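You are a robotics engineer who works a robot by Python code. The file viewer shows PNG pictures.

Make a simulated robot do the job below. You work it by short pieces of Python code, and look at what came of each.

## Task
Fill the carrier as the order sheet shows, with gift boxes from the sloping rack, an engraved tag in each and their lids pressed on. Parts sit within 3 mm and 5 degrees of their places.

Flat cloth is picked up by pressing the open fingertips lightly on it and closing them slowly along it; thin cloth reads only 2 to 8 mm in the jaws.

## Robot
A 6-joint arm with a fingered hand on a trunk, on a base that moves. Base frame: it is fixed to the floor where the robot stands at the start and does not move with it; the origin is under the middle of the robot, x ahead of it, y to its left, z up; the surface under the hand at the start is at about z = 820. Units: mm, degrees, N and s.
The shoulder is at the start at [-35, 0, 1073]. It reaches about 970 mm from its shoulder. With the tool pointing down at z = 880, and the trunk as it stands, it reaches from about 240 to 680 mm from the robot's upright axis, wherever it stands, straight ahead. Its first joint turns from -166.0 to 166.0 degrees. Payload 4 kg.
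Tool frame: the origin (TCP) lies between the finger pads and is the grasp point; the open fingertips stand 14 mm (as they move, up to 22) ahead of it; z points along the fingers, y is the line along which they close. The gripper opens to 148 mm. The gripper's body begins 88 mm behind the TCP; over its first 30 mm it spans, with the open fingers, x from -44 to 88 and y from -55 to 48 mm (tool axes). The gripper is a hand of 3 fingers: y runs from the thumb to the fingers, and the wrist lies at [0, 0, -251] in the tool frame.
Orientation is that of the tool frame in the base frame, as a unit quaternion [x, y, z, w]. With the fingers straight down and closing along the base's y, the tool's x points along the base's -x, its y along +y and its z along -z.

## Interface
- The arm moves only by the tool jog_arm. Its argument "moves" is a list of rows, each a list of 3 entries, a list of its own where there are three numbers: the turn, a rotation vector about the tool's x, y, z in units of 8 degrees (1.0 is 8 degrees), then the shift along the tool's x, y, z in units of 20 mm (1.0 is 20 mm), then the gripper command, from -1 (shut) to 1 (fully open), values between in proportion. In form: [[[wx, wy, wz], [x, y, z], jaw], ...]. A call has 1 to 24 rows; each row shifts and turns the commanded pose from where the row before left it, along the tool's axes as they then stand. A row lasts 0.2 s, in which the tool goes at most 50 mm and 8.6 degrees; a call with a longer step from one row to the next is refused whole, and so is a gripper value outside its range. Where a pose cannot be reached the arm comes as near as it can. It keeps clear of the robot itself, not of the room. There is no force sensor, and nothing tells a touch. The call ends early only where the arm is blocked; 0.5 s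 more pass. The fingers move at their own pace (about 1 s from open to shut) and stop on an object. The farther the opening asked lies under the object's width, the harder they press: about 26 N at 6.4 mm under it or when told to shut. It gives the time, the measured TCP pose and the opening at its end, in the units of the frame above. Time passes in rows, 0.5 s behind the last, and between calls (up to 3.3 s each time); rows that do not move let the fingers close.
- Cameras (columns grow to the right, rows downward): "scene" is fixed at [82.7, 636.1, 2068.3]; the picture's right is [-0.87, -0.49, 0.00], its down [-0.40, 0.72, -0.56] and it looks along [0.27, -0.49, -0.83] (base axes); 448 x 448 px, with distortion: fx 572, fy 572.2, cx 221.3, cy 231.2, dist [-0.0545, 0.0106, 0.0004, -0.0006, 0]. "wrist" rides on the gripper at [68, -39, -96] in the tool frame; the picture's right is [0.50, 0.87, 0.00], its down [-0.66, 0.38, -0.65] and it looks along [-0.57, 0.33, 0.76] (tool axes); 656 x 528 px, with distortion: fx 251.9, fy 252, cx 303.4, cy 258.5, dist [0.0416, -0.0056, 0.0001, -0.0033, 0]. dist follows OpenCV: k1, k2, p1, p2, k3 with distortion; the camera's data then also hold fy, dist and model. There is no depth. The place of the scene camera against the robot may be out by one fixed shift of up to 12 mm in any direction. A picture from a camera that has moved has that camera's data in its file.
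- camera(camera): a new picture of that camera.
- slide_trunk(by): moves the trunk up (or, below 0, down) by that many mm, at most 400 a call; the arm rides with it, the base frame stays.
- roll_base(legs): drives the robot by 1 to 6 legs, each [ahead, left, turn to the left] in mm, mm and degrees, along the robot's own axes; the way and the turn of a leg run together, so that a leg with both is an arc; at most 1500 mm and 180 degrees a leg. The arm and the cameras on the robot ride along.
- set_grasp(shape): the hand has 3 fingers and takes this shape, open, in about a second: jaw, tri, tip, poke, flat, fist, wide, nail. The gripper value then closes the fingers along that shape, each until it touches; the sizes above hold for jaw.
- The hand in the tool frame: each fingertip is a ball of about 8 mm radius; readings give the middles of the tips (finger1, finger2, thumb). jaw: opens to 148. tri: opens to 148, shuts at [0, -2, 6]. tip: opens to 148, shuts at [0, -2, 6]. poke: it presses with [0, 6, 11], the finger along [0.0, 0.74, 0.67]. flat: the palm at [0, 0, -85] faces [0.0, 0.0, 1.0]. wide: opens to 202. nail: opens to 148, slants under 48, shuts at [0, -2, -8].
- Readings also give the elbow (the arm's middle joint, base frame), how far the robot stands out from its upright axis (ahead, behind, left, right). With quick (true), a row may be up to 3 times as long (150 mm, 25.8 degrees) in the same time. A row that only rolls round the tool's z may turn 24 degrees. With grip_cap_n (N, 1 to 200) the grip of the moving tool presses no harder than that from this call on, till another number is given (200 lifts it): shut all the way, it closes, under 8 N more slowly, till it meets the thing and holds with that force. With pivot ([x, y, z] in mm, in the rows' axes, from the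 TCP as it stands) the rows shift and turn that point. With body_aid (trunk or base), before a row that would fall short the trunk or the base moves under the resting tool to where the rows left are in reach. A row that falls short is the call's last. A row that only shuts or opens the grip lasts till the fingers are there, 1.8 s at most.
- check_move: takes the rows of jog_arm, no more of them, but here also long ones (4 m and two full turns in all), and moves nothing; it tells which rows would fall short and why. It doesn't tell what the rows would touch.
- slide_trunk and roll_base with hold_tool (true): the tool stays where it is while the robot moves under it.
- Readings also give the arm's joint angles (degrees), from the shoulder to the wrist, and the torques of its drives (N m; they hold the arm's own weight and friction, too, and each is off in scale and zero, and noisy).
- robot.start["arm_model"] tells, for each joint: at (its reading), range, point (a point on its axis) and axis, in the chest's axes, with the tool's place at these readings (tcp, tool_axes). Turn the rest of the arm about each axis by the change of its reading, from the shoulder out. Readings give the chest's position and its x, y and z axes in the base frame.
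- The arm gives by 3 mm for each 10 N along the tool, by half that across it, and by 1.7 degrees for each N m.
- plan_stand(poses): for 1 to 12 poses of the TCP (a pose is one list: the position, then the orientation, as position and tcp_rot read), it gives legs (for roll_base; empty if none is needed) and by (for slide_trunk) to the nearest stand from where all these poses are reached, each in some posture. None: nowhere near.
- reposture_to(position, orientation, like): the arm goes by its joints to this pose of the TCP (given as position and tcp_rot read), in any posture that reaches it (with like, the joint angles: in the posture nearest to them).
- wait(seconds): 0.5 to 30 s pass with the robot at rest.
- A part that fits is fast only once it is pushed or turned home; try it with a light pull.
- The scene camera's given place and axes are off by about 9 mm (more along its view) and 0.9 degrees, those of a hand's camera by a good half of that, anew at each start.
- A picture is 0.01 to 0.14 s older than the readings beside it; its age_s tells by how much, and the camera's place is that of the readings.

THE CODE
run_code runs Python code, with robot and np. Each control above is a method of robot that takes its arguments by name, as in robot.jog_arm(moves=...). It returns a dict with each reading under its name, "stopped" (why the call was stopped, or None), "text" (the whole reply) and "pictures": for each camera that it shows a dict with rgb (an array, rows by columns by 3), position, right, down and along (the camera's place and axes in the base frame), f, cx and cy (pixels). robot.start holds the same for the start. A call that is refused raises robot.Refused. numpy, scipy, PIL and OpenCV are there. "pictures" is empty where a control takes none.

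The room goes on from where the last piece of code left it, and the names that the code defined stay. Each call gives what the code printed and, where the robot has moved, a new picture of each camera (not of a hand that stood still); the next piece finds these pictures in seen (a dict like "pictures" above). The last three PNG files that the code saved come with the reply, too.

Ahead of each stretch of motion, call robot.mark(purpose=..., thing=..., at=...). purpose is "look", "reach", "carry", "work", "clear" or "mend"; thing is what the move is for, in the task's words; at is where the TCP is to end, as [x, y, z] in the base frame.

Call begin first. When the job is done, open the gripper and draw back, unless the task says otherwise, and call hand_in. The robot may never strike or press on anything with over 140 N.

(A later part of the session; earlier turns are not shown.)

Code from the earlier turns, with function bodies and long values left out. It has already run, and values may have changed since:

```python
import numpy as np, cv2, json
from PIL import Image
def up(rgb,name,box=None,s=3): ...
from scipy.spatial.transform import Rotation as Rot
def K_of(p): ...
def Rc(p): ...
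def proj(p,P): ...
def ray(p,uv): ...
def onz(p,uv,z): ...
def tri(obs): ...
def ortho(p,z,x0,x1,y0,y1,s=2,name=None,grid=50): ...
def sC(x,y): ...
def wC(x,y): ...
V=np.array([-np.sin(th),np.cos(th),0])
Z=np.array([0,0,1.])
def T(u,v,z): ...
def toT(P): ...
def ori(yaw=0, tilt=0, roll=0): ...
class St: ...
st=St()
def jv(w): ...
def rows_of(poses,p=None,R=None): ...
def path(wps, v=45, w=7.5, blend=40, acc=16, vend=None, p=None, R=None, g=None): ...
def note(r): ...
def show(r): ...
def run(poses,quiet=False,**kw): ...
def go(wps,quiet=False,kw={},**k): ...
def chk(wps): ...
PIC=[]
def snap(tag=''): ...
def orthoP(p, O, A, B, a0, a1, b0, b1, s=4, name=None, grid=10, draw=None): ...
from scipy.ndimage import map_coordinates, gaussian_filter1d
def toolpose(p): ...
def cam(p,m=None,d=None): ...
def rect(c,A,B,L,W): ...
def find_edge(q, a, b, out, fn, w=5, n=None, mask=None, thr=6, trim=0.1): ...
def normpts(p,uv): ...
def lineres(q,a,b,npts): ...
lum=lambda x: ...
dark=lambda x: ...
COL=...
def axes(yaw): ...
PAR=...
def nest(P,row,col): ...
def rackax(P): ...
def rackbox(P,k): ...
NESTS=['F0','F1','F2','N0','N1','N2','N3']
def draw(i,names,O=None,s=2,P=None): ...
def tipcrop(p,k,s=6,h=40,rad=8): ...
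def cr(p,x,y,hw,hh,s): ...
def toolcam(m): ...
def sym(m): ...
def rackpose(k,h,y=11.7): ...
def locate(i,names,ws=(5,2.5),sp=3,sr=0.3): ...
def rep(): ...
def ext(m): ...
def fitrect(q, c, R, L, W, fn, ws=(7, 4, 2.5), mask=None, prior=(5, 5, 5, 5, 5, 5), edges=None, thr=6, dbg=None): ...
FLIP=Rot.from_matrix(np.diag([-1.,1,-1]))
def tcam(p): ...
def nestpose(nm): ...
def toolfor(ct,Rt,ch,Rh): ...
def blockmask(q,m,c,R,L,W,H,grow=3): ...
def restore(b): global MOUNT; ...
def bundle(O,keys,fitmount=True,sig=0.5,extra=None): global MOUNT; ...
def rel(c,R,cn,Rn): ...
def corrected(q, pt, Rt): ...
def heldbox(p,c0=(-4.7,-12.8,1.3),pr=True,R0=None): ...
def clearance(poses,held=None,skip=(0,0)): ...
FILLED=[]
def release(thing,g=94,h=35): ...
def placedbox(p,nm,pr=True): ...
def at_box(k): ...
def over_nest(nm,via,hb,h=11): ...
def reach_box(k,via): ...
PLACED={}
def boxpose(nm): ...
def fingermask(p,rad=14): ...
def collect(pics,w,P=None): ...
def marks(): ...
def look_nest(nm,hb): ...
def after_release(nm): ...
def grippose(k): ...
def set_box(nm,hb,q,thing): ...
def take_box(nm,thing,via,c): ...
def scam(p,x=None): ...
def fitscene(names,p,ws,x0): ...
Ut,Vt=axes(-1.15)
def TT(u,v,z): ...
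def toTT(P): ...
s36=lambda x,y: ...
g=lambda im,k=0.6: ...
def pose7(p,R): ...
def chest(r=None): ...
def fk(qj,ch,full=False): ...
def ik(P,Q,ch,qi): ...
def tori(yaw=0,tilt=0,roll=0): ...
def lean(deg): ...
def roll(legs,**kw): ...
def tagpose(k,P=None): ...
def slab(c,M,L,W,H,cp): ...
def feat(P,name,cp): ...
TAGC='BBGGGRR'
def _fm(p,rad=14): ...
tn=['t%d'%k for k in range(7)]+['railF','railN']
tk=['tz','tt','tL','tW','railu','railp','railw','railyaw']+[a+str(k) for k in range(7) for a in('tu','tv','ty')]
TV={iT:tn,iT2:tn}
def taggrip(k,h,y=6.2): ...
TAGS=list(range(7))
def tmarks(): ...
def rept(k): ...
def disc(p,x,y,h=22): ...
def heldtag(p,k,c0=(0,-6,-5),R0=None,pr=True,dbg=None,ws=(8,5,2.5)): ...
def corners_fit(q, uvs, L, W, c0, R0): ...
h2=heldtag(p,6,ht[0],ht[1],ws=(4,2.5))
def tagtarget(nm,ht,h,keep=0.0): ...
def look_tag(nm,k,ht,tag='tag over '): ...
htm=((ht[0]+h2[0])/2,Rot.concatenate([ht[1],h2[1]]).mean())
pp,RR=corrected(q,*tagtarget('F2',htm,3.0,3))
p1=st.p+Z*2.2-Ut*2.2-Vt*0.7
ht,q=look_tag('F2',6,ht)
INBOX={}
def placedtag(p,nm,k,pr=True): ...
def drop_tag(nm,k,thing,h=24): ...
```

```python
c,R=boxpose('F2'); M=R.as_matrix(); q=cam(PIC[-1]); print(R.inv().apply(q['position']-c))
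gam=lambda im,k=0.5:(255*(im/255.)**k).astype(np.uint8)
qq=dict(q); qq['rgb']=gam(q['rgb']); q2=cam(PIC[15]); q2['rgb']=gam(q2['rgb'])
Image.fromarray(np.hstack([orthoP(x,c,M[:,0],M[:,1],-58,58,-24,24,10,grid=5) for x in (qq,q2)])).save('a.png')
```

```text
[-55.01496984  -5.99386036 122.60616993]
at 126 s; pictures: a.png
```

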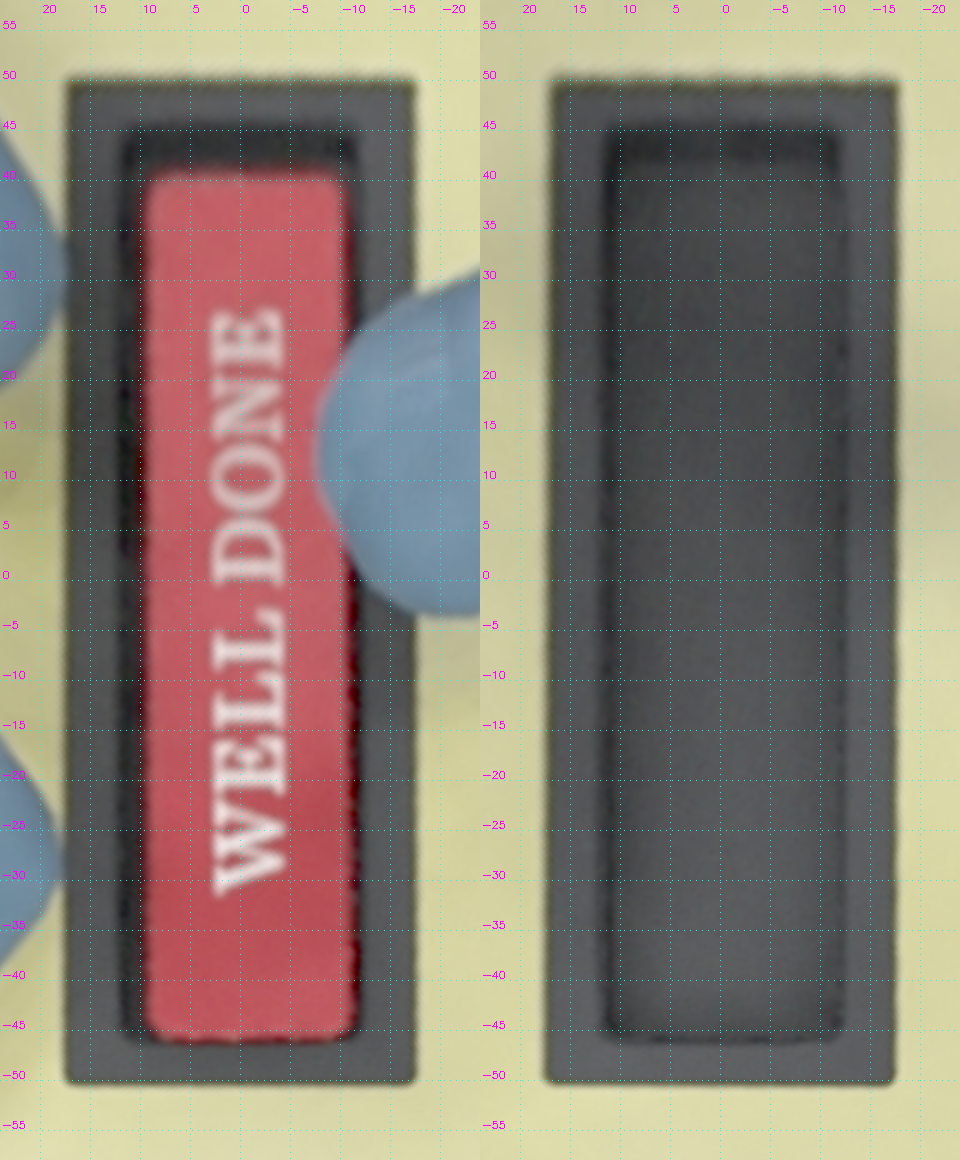

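```python
def widths(q,c,R,k,stations=(-42,-38,-34,-25,-15,-8,32,36,39)):
    M=R.as_matrix(); b=np.arange(-16,16,0.05); out=[]
    for a in stations:
        P=(c+b[:,None]*M[:,1])[None]+(a+np.linspace(-1.5,1.5,7))[:,None,None]*M[:,0]; uv=proj(q,P.reshape(-1,3)).astype(np.float32).reshape(7,-1,2)
        pr=cv2.remap(q['rgb'],uv[...,0],uv[...,1],cv2.INTER_CUBIC).astype(float).mean(0)[:,2 if TAGC[k]=='B' else 0]; d=gaussian_filter1d(pr,5,order=1)
        l=b[b<-6][np.argmax(d[b<-6])]; r=b[b>6][np.argmin(d[b>6])]; out.append((a,round(l,2),round(r,2),round(r-l,2)))
    return out
for x in widths(q,c,R,6): print(x)
up(gam(PIC[-1]['rgb']),'a.png',(300,115,390,200),12)
up(gam(seen['scene']['rgb']),'b.png',(220,175,290,235),12)
```

```text
(-42, np.float64(-11.0), np.float64(9.2), np.float64(20.2))
(-38, np.float64(-11.1), np.float64(9.15), np.float64(20.25))
(-34, np.float64(-11.0), np.float64(9.25), np.float64(20.25))
(-25, np.float64(-10.9), np.float64(9.15), np.float64(20.05))
(-15, np.float64(-10.65), np.float64(9.2), np.float64(19.85))
(-8, np.float64(-10.6), np.float64(9.15), np.float64(19.75))
(32, np.float64(-10.2), np.float64(9.15), np.float64(19.35))
(36, np.float64(-10.2), np.float64(9.25), np.float64(19.45))
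(39, np.float64(-10.05), np.float64(8.95), np.float64(19.0))
at 126 s; pictures: a.png, b.png
```

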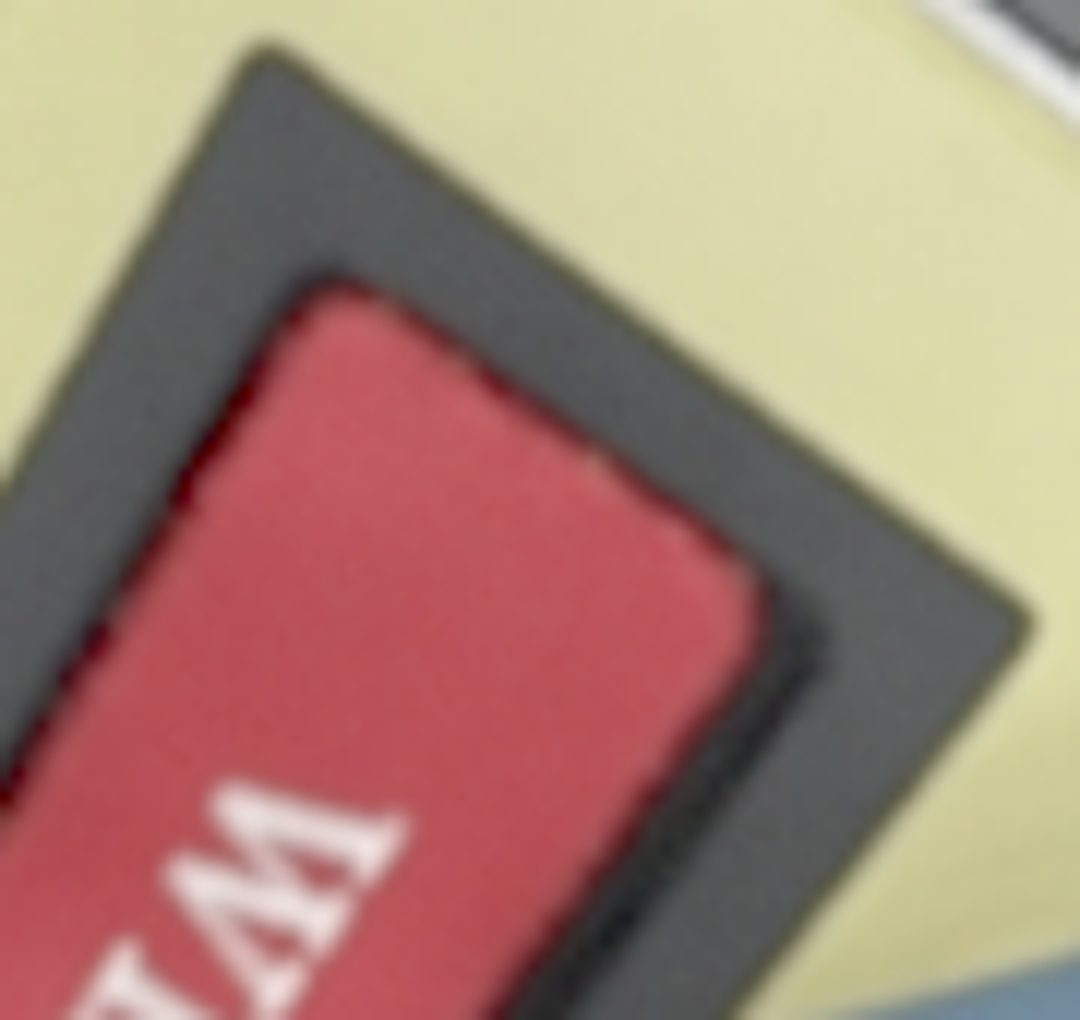

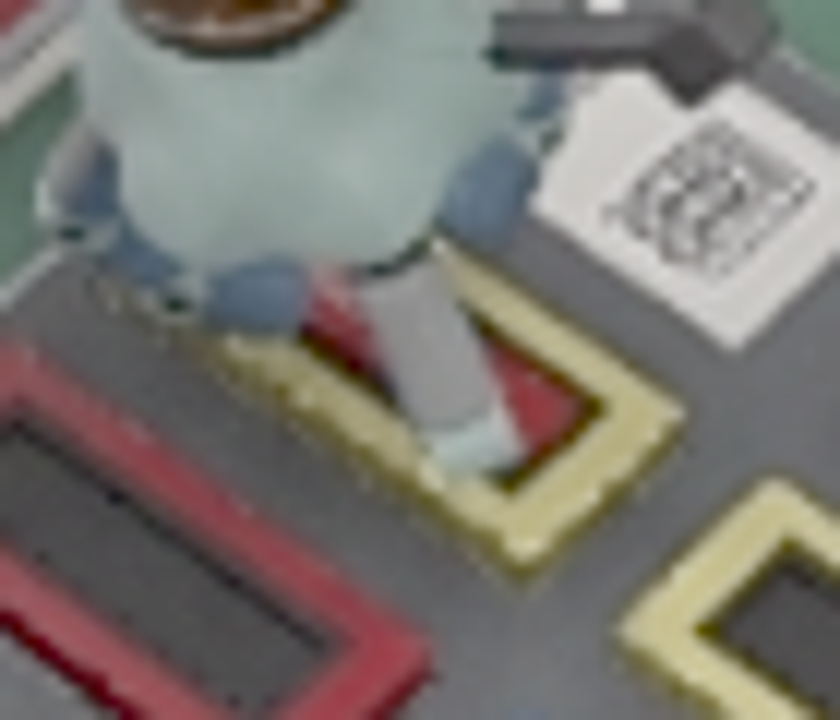

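```python
PAR.update(tL=88.,tW=20.,tt=3.,tz=836.3)
tk2=[k for k in tk if k not in('tL','tt')]
for w in (3,2):
    Ot=collect(TV,w); bundle(Ot,tk2,fitmount=False)
print({k:round(PAR[k],2) for k in tk})
for k,p in enumerate(PIC):
    if p['tag']=='tag desc': q=locate(k,tn,sp=1.5,sr=0.15); print(k,(q['t']-tagpose(6)[0])[2].round(2),(q['t']-p['cp']).round(2))
```

```text
med res 0.11 n 836 mount [-11.29   3.83   8.71  -0.11  -0.51   0.22] sd [0. 0. 0. 0. 0. 0.]
med res 0.1 n 882 mount [-11.29   3.83   8.71  -0.11  -0.51   0.22] sd [0. 0. 0. 0. 0. 0.]
{'tz': 835.74, 'tt': 3.0, 'tL': 88.0, 'tW': 19.94, 'railu': 615.28, 'railp': 49.96, 'railw': 8.02, 'railyaw': -0.09, 'tu0': 614.81, 'tv0': -314.08, 'ty0': -0.32, 'tu1': 618.42, 'tv1': -355.67, 'ty1': 0.3, 'tu2': 617.08, 'tv2': -397.88, 'ty2': 1.94, 'tu3': 614.79, 'tv3': -439.63, 'ty3': 2.01, 'tu4': 617.11, 'tv4': -481.46, 'ty4': -0.48, 'tu5': 613.78, 'tv5': -523.49, 'ty5': -1.85, 'tu6': 615.12, 'tv6': -566.25, 'ty6': -1.87}
58 2.91 [-0.03  0.25 -1.28]
59 1.72 [ 0.04  0.32 -0.98]
60 0.66 [ 0.05  0.35 -0.54]
61 -1.35 [ 0.1   0.35 -1.05]
62 -2.34 [ 0.04  0.39 -0.53]
63 -3.85 [-0.57  0.12 -0.54]
at 126 s; pictures: none, as the robot has not moved
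```

```python
OFF=np.array([0.0,0.3,-0.8]); OFFR=Rot.from_rotvec([0,0.25,-0.15],degrees=True)
TNAME={'R':'red tag','G':'gold tag','B':'blue tag'}
def reach_tag(k,via,h=-4.0,dR=None,dx=0):
    pp,RR=taggrip(k,h); RR=OFFR.inv()*RR*(dR or Rot.identity()); pp=pp-OFF+Ut*dx
    robot.mark(purpose='reach',thing=TNAME[TAGC[k]],at=pp.round().tolist())
    go(via+[(pp+Z*42,RR,36),(pp+Z*8,RR,36,18),(pp,RR,36,5)],True,blend=35,vend=2)
    p=snap('at tag'); print(st.last['fingertips'],st.last['joint torques']); ht=heldtag(p,k,(dx,-6.2,h),FLIP if dR is None else dR.inv()*FLIP,ws=(6,4,2.5))
    q=locate(len(PIC)-1,tmarks(),sp=1.5,sr=0.15); c,R=tagpose(k); print('seen',R.inv().apply(q['t']-c).round(2),(q['R']*(R*FLIP).inv()).as_rotvec(degrees=True).round(2),'true-cmd',(q['t']-st.p).round(2)); return ht
ht=reach_tag(5,[(TT(505,-300,885),tori(-1),36)])
```

```text
[[21.9, 12.5, -8.2], [-22.6, 13.1, -8.2], [-0.2, -24.6, -8.1]] [2.13, -21.72, 0.13, -5.95, 0.05, -0.12, -0.02]
tag in tool [-1.43 -5.21 -3.59] [-0.2  -0.52  0.3 ] [(0, 6, 0.07), (1, 16, 0.16), (2, 6, 0.1), (3, 13, 0.15)]
seen [-1.24  5.36 -4.12] [-0.18  0.03  0.21] true-cmd [-1.42 -0.18 -0.92]
at 130 s; pictures: scene, wrist
```

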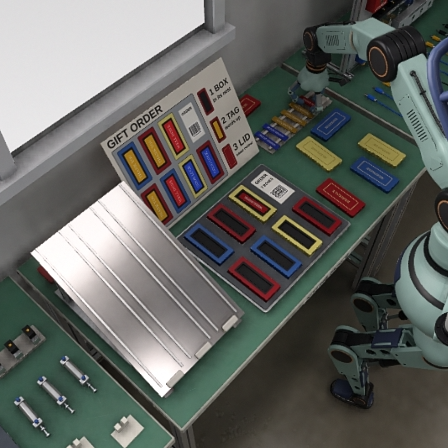

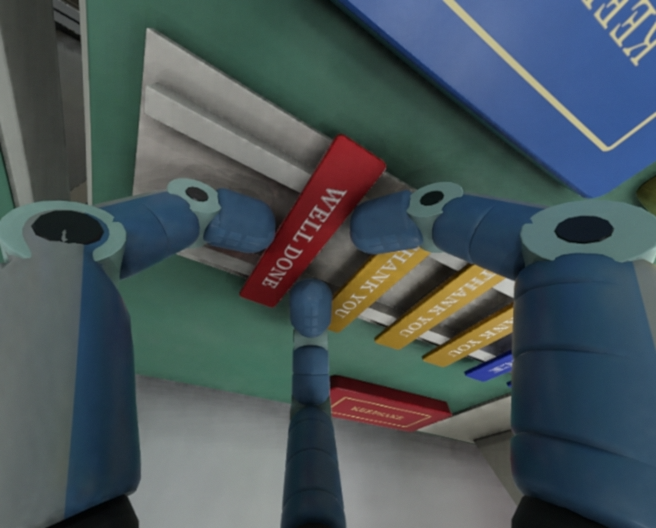

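```python
p0=st.p+Ut*1.0
r=run([(p0,st.R,36),(p0,st.R,25)],grip_cap_n=5)
p=snap('tag grip'); ht=heldtag(p,5,ht[0],ht[1],ws=(6,4,2.5))
robot.mark(purpose='carry',thing='red tag into the near blue box',at=(boxpose('N1')[0]+V*6).round().tolist())
r=run([(st.p+Z*z,st.R,25) for z in (3,9,17,25)])
p=snap('tag lift'); up(p['rgb'],'a.png',(150,90,480,360),3.6); ht=heldtag(p,5,ht[0],ht[1])
```

```text
t 131.1 stop None uvz [ 603.4 -529.6  832.3] err [-1.   0.4 -0.2] [-0.11  0.27  0.06] w 25.7 tips [[15.0, 9.6, -9.6], [-15.1, 10.1, -10.0], [0.2, -22.3, -8.4]] q [35.5, 47.9, 0.0, 69.5, 6.7, 54.7, -113.6] tq [2.12, -22.04, 0.03, -5.94, -0.03, -0.06, 0.01]
tag in tool [ 0.22 -5.54 -3.39] [-0.87 -0.3   0.16] [(0, 6, 0.08), (1, 14, 0.32), (2, 6, 0.11), (3, 9, 0.11)]
t 132.1 stop None uvz [ 603.5 -529.3  856. ] err [-0.9  0.7 -1.5] [-0.24  0.17  0.06] w 25.2 tips [[17.0, 9.9, -9.1], [-17.3, 9.8, -8.8], [-0.1, -21.9, -8.2]] q [35.7, 45.9, 0.0, 69.2, 6.6, 57.0, -113.5] tq [2.23, -21.52, 0.09, -6.62, -0.01, 0.09, -0.02]
tag in tool [ 0.25 -5.63 -2.13] [ 1.34 -0.15 -0.13] [(0, 6, 0.11), (1, 14, 0.11), (2, 6, 0.16), (3, 9, 0.25)]
at 132 s; pictures: scene, wrist, a.png
```

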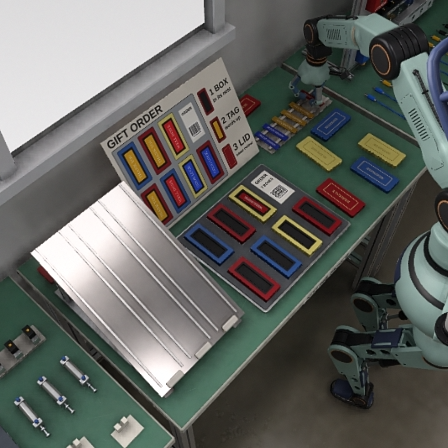

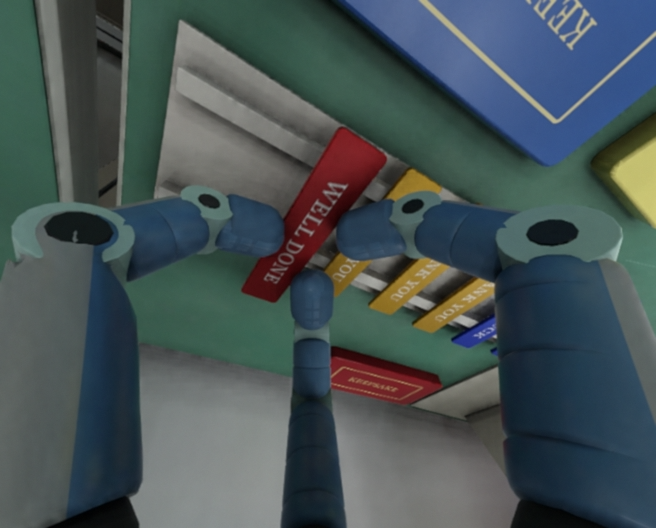

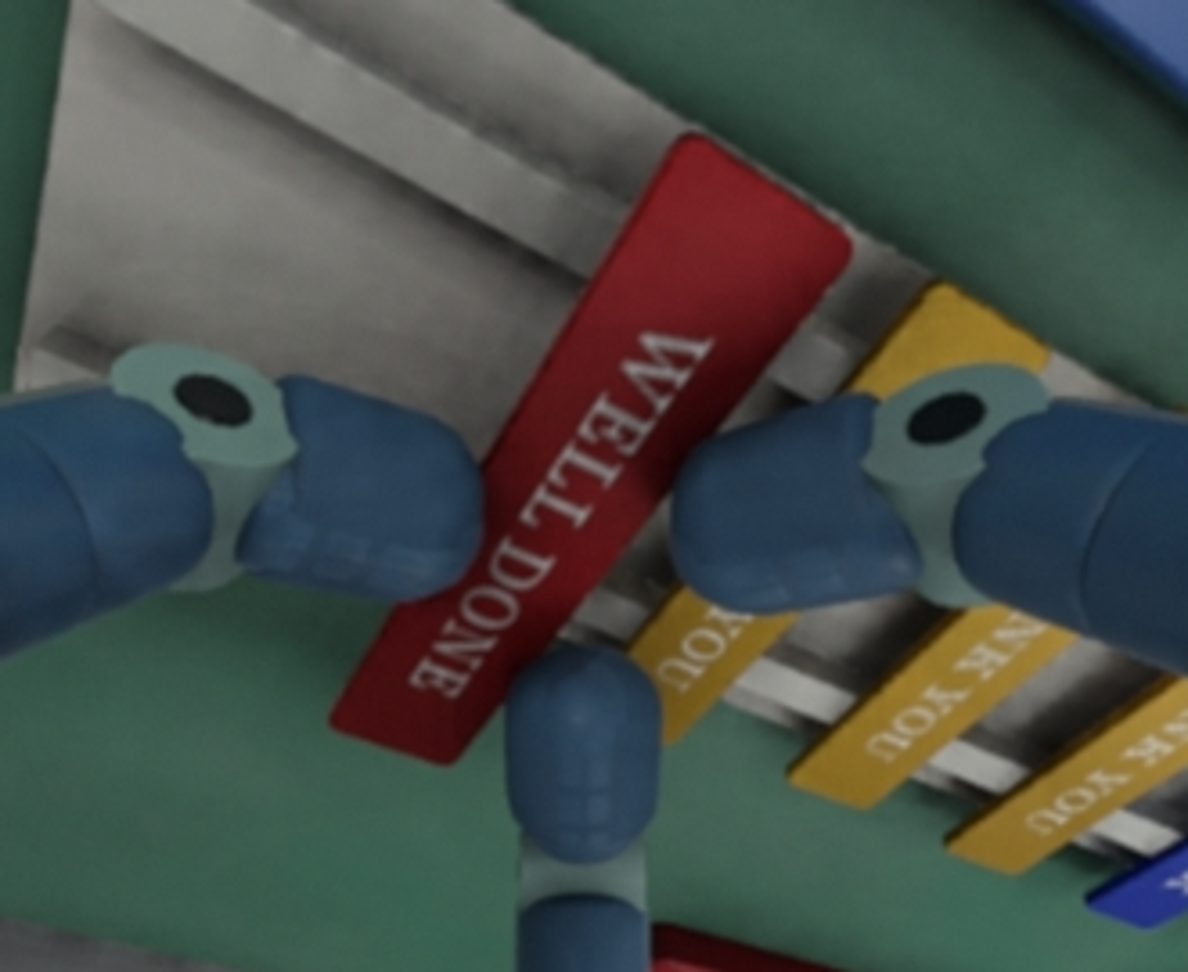

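```python
r=go([(TT(585,-495,872),tori(-1.5),25)],v=20,acc=8,vend=10)
p=snap('tag hold'); h2=heldtag(p,5,ht[0],ht[1],ws=(4,2.5))
up(p['rgb'],'a.png',None,2)
```

```text
t 133.2 stop None uvz [ 575.9 -506.6  870. ] err [ 0.9 -0.1 -2. ] [-0.24 -0.08 -0.14] w 25.0 tips [[16.8, 9.4, -8.4], [-16.8, 9.0, -7.4], [-0.1, -19.6, -8.5]] q [34.9, 39.1, 0.0, 79.9, 6.8, 52.9, -113.2] tq [1.93, -20.37, 0.06, -6.32, -0.01, 0.03, 0.03]
tag in tool [ 0.25 -5.63 -2.13] [ 1.34 -0.15 -0.13] []
Traceback (most recent call last):
  File "code78", line 3, in <module>
    p=snap('tag hold'); h2=heldtag(p,5,ht[0],ht[1],ws=(4,2.5))
                           ~~~~~~~^^^^^^^^^^^^^^^^^^^^^^^^^^^^
  File "code65", line 6, in heldtag
    assert len(info)==4 and min(n for _,n,_ in info)>=4 and max(e for _,_,e in info)<0.4,'bad fit'
           ^^^^^^^^^^^^^^^^^^^^^^^^^^^^^^^^^^^^^^^^^^^^^^^^^^^^^^^^^^^^^^^^^^^^^^^^^^^^^
AssertionError: bad fit
at 133 s; pictures: scene, wrist
```

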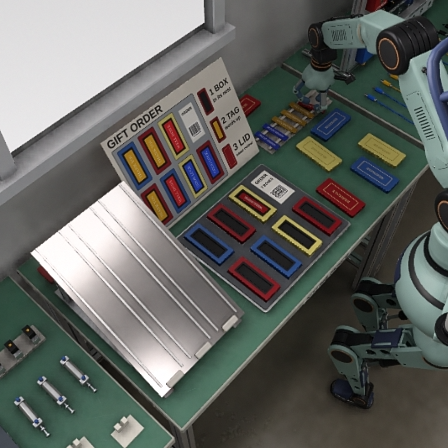

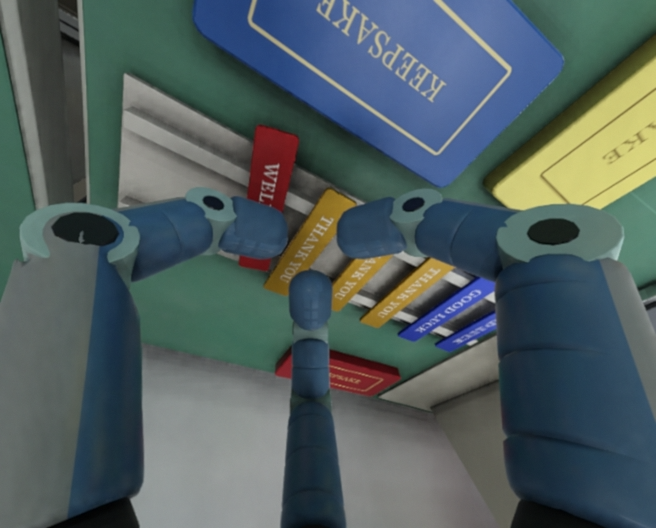

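```python
iD=len(PIC)-1; q=locate(iD,['t%d'%k for k in range(5)]+['railF','railN'],sp=1.5,sr=0.15); print(PIC[iD]['d'].round(2))
orthoP(q,Z*PAR['tz'],Ut,Vt,545,680,-600,-380,5,'a.png',grid=10)
fv=np.array([-0.8660254,0.5,0]); TILT=16
def pinchR(R,tilt=TILT): return R*Rot.from_euler('y',-tilt,degrees=True)*FLIP*Rot.from_euler('z',30,degrees=True)
def pinchpose(c,R,dz=2.0,da=0.5,tilt=TILT):
    Q=pinchR(R,tilt); return c+R.apply([da,0,dz])-Q.apply(-9.75*fv+[0,0,6]),Q
tg={'tag0':pinchpose(*tagpose(0)),'tag5':pinchpose(*tagpose(5))}
for nm in NESTS: tg[nm]=pinchpose(boxpose(nm)[0]+Z*5,boxpose(nm)[1])
tg.update({'F0 lid':(TT(490,80,850),tori()),'B2':(TT(527,-495,836),tori(-90)),'N3 lid':(TT(338,-178,850),tori())})
b0=np.array(st.last['robot x, y, heading'])*[1,1,0]
for su,sv in ((-20,-330),):
    b=TT(su,sv,0); ch=(chest()[0]+b-b0,chest()[1]); print(su,sv,(b-b0).round())
    for k,(P,Q) in tg.items(): qj,e=ik(P,Q,ch,[10,25,0,100,0,45,-60]); print('  ',k,qj.round(),round(e,1))
```

```text
[-0.14 -0.09  0.53 -0.07 -0.04 -0.02]
-20 -330 [-85. -31.   0.]
   tag0 [ 12.  42.   0.  78.   2.  35. -59.] 0.0
   tag5 [ 31.  47.   0.  70.  14.  40. -84.] 0.0
   F0 [-27.  45.   0.  71. -21.  45.  -7.] 0.0
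   F1 [-20.  37.   0.  86. -21.  36. -12.] 0.0
   F2 [-12.  31.   0.  96. -18.  29. -20.] 0.0
   N0 [-38.  31.   0. 100. -33.  35.  17.] 0.0
   N1 [-31.  24.   0. 113. -37.  27.  16.] 0.0
   N2 [-22.  18.   0. 124. -40.  20.  12.] 0.0
   N3 [-11.  14.   0. 132. -40.  13.   2.] 0.0
   F0 lid [-24.  55.   0.  50.  -4.  66. -51.] 0.0
   B2 [ 30.  42.   0.  80.   6.  50. -19.] 0.0
   N3 lid [ -8.  20.   0. 121.  -3.  30. -65.] 0.0
at 133 s; pictures: a.png
```

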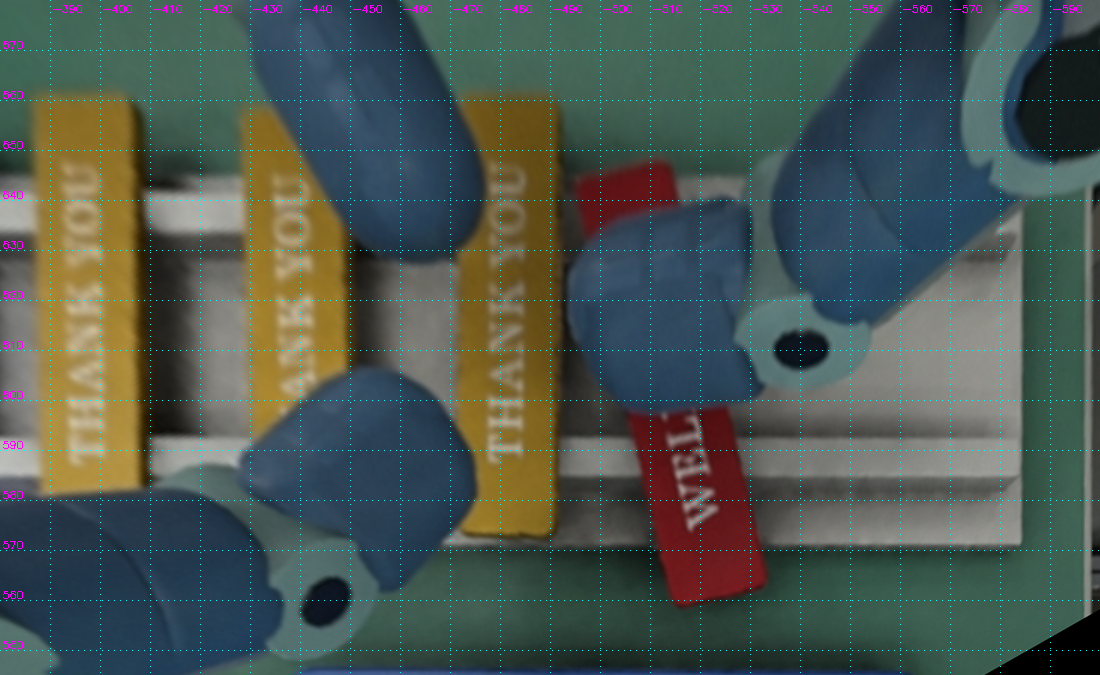

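```python
PAR.update(tu5=603.5,tv5=-514.5,ty5=13.)
c5,R5=tagpose(5); R5h=R5*Rot.from_euler('z',-5,degrees=True)
pp,RR=pinchpose(c5,R5h,dz=22,da=7)
robot.mark(purpose='mend',thing='fallen red tag',at=(pp-Z*20).round().tolist())
r=robot.set_grasp(shape='jaw'); note(r); st.g=148
r=roll([[-85,-31,0]])
r=go([(pp+Z*14-Ut*25-Vt*10,RR,33),(pp-Vt*5,RR,33,14)],v=18,blend=12)
p=snap('pinch hover'); up(p['rgb'],'a.png',None,2)
```

```text
None [ -94.4 -314.7    0.2] [-160.5, -315.1, 1078.4] [551.0, 303.0, 356.0, 427.0]
t 135.5 stop None uvz [ 497.4 -556.   871.1] err [-3.8 -1.3 -0.9] [-0.11  0.02 -0.04] w 147.6 tips [[71.5, 41.3, 6.8], [-70.4, 41.1, 6.0], [-0.1, -81.0, 6.3]] q [34.9, 39.2, 0.0, 79.8, 6.8, 53.0, -113.2] tq [1.83, -20.67, 0.12, -6.05, 0.09, -0.04, 0.0]
t 137.5 stop None uvz [ 605.6 -530.8  865.1] err [-2.1 -0.6 -1.1] [-0.09 -0.09  0.12] w 40.6 tips [[22.7, 13.2, 5.6], [-21.4, 13.1, 6.2], [-0.1, -29.2, 6.0]] q [32.1, 44.9, 0.0, 70.7, 17.6, 42.8, -96.9] tq [2.06, -22.25, 0.21, -6.39, 0.24, -0.32, -0.01]
at 137 s; pictures: scene, wrist, a.png
```

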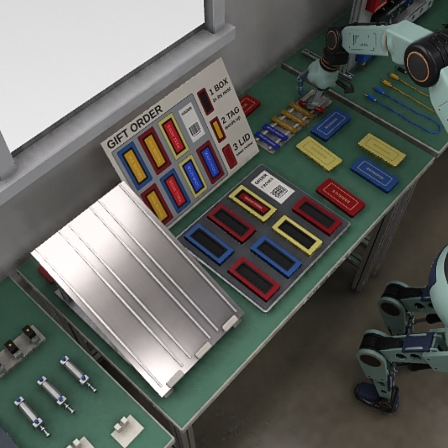

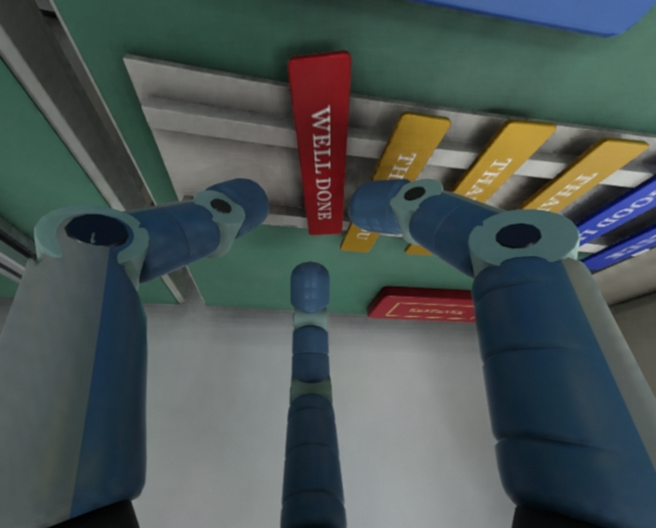

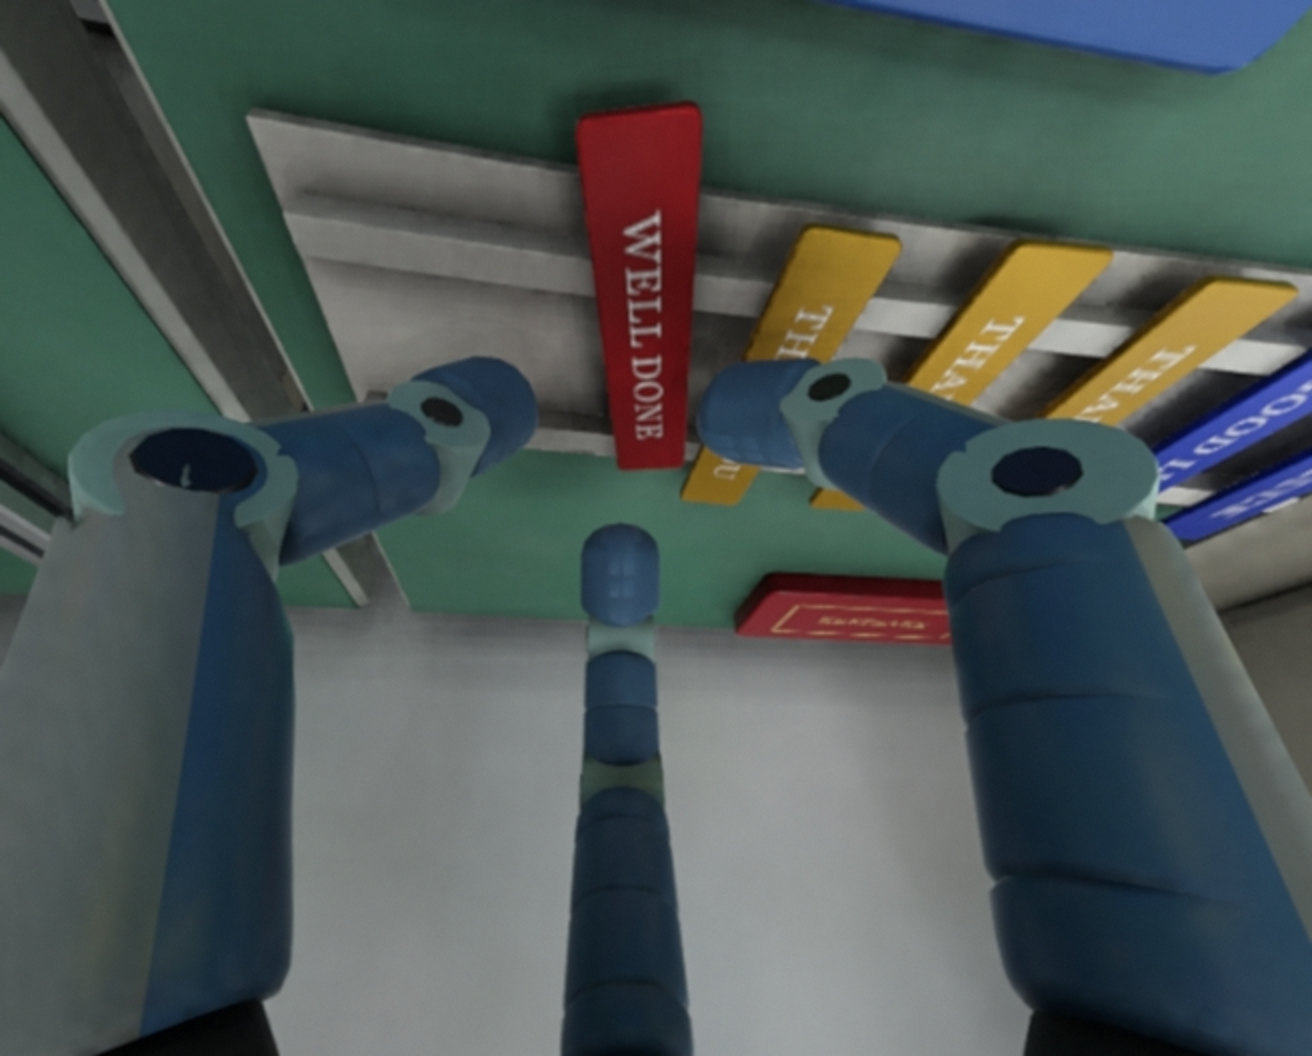

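```python
iH=len(PIC)-1; q=locate(iH,['t%d'%k for k in range(5)]+['railF','railN'],sp=1.5,sr=0.15); print('true-cmd',(q['t']-st.p).round(2),(q['R']*st.R.inv()).as_rotvec(degrees=True).round(2))
c_,R_,info=fitrect(q,*tagpose(5),88,20,COL['R'],mask=_fm(PIC[iH]),prior=(5,5,0.1,0.1,0.1,5)); print(toTT(c_).round(2),(tagpose(5)[1].inv()*R_).as_rotvec(degrees=True).round(2),info)
PAR['ty5']+=(tagpose(5)[1].inv()*R_).as_rotvec(degrees=True)[2]; PAR['tu5'],PAR['tv5']=toTT(c_)[:2]
st.p=q['t'].copy(); st.R=q['R']
def tipsTT(t,R,tips): return (toTT(t+R.apply(np.array(tips)))-[0,0,PAR['tz']]).round(1)
print(tipsTT(q['t'],q['R'],st.last['fingertips']))
t1=tipsTT(q['t'],q['R'],st.last['fingertips'])[0]
r=go([(st.p+TT(606-t1[0],-497.6-t1[1],9.5-t1[2]),st.R,33)],v=6,vend=2)
p=snap('pinch low'); q=locate(len(PIC)-1,tmarks(),sp=1.5,sr=0.15); print(tipsTT(q['t'],q['R'],st.last['fingertips']))
```

```text
true-cmd [-2.03 -0.36 -1.94] [-0.07 -0.13  0.05]
[ 603.72 -513.96  835.67] [0.   0.06 0.5 ] [(0, 6, 0.3), (1, 22, 0.43), (2, 6, 0.25), (3, 13, 0.3)]
[[ 602.1 -497.3   19.5]
 [ 641.7 -514.    29.5]
 [ 607.6 -545.1   18.7]]
t 138.5 stop None uvz [ 609.4 -531.8  855.3] err [-0.4 -0.8  1. ] [0.01 0.15 0.07] w 33.8 tips [[20.5, 12.1, 6.0], [-21.0, 11.2, 6.1], [0.7, -25.2, 6.5]] q [32.0, 46.4, 0.0, 69.5, 17.6, 42.5, -97.0] tq [2.2, -22.19, 0.05, -6.88, 0.12, -0.19, 0.05]
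[[ 607.7 -500.2    9.2]
 [ 644.6 -516.7   18.9]
 [ 612.4 -542.2    8.3]]
at 138 s; pictures: scene, wrist
```

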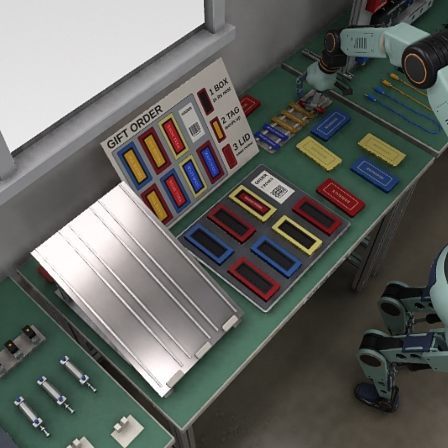

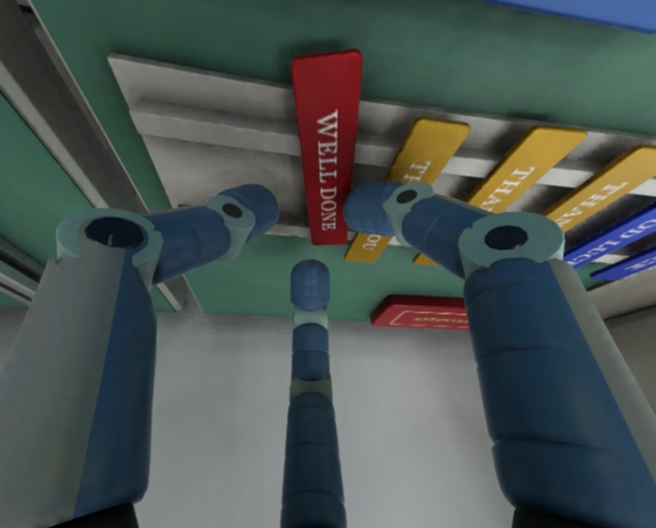

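```python
t1=tipsTT(q['t'],q['R'],st.last['fingertips'])[0]; p0=st.p.copy()
at=lambda u,v,z:(p0+TT(u-t1[0],v-t1[1],z-t1[2]),st.R,33)
r=run([at(606,-497.3,8.5),at(606,-497.3,5.6),at(606.3,-500,5.4),at(606.6,-503,5.4),at(607,-506.3,5.4),at(607,-506.3,5.4),at(607,-503.5,4.5),at(607,-503.0,2.0)])
p=snap('pinch at'); q=locate(len(PIC)-1,['t%d'%k for k in range(5)]+['railF','railN'],sp=1.5,sr=0.15); print(tipsTT(q['t'],q['R'],st.last['fingertips']))
c_,R_,info=fitrect(q,tagpose(5)[0]-Vt*8,tagpose(5)[1],88,20,COL['R'],mask=_fm(p),prior=(5,5,0.1,0.1,0.1,5),ws=(12,6,2.5)); print(toTT(c_).round(2),(tagpose(5)[1].inv()*R_).as_rotvec(degrees=True).round(2),info)
up(p['rgb'],'a.png',(170,20,470,320),3.5)
```

```text
t 140.3 stop None uvz [ 607.7 -535.   847.4] err [-1.4 -1.   0.3] [-0.02  0.04  0.07] w 33.8 tips [[20.5, 12.1, 6.0], [-21.0, 11.2, 6.1], [0.7, -25.2, 6.5]] q [32.2, 46.9, 0.0, 69.8, 18.0, 41.8, -97.6] tq [1.8, -22.29, 0.07, -6.62, 0.14, -0.28, 0.03]
[[ 606.5 -502.4    2.7]
 [ 643.3 -519.    12.5]
 [ 611.1 -544.4    1.8]]
[ 604.22 -519.54  835.71] [ 0.   -0.   -2.46] [(1, 20, 0.53), (2, 6, 0.19), (3, 11, 0.29)]
at 140 s; pictures: scene, wrist, a.png
```

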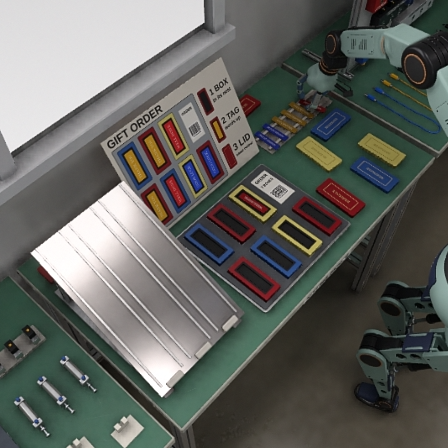

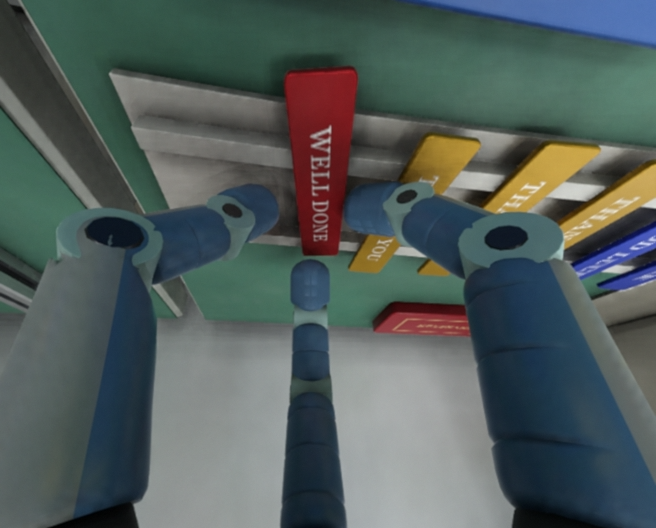

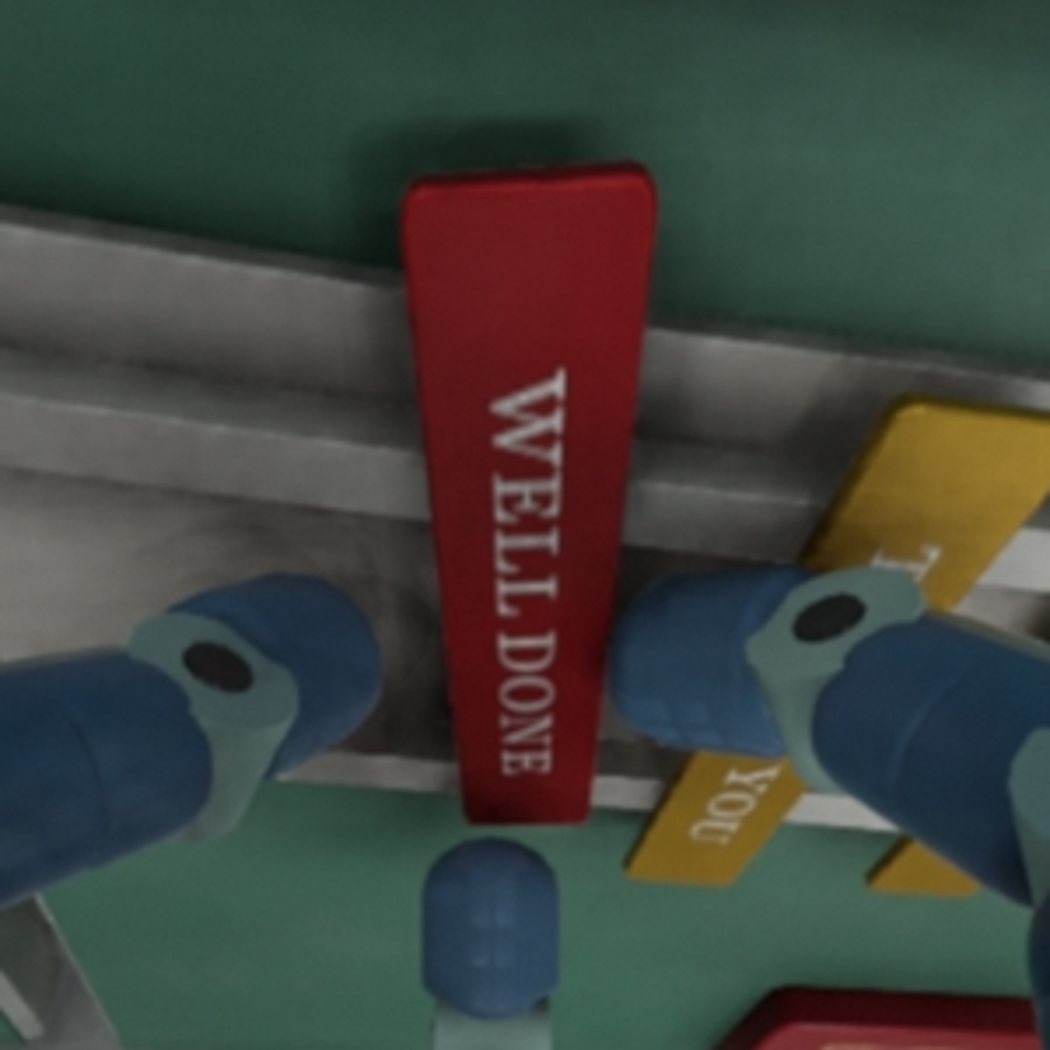

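```python
HT0=(-9.75*fv+[0,0,6]+pinchR(Rot.identity()).inv().apply([0,0,-2.0]),pinchR(Rot.identity()).inv())
def heldtag(p,k,c0=None,R0=None,pr=True,dbg=None,ws=(9,5,2.5),prior=(5,5,5,8,5,5)):
    q=tcam(p); m=_fm(p); c0=HT0[0] if c0 is None else c0; R0=R0 or HT0[1]
    c,R,info=fitrect(q,np.array(c0,float),R0,PAR['tL'],PAR['tW'],COL[TAGC[k]],ws=ws,mask=m,dbg=dbg,prior=prior)
    if pr: print('tag vs nominal hold',rel(c,R,*HT0),info)
    assert len(info)==4 and min(n for _,n,_ in info)>=3 and max(e for _,_,e in info)<0.5,'bad fit'
    return c,R
p0=st.p-Z*0.7+Vt*0.8
r=run([(p0,st.R,33),(p0,st.R,19)],grip_cap_n=6)
robot.mark(purpose='carry',thing='red tag into the near blue box',at=(boxpose('N1')[0]+Z*12).round().tolist())
r=run([(st.p+Z*z,st.R,19) for z in (2,6,12)])
p=snap('tag lift'); up(p['rgb'],'a.png',(170,20,470,320),3.5); print(tipsTT(cam(p)['t'],cam(p)['R'],st.last['fingertips']))
ht=heldtag(p,5,HT0[0]+HT0[1].apply([-6,0,0]),dbg='b.png')
```

```text
t 141.6 stop None uvz [ 609.4 -532.9  848.5] err [ 0.6 -0.2  2.1] [-0.13  0.07  0.06] w 18.9 tips [[11.9, 7.1, 5.7], [-8.2, 5.4, 3.3], [0.6, -16.1, 4.2]] q [32.1, 46.9, 0.0, 69.7, 17.9, 41.8, -97.4] tq [1.9, -21.33, 0.03, -5.65, 0.02, -0.1, 0.06]
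t 142.6 stop None uvz [ 608.  -532.4  858.3] err [-0.7  0.6 -0.1] [-0.12  0.08 -0.05] w 20.5 tips [[15.2, 9.3, 6.8], [-15.3, 8.7, 5.8], [0.0, -18.4, 4.7]] q [32.2, 46.0, 0.0, 69.7, 17.6, 42.7, -97.1] tq [1.99, -21.83, 0.14, -6.99, 0.16, -0.17, -0.01]
[[ 610.2 -506.4   13.9]
 [ 637.  -518.6   22.2]
 [ 613.4 -537.9   15.8]]
tag vs nominal hold (array([ -4.74,  -1.46, -12.55]), array([-0.37, -1.66, -2.13])) [(1, 12, 0.18), (2, 6, 0.12), (3, 13, 0.18)]
Traceback (most recent call last):
  File "code83", line 14, in <module>
    ht=heldtag(p,5,HT0[0]+HT0[1].apply([-6,0,0]),dbg='b.png')
  File "code83", line 7, in heldtag
    assert len(info)==4 and min(n for _,n,_ in info)>=3 and max(e for _,_,e in info)<0.5,'bad fit'
           ^^^^^^^^^^^^^^^^^^^^^^^^^^^^^^^^^^^^^^^^^^^^^^^^^^^^^^^^^^^^^^^^^^^^^^^^^^^^^
AssertionError: bad fit
at 143 s; pictures: scene, wrist, a.png, b.png
```

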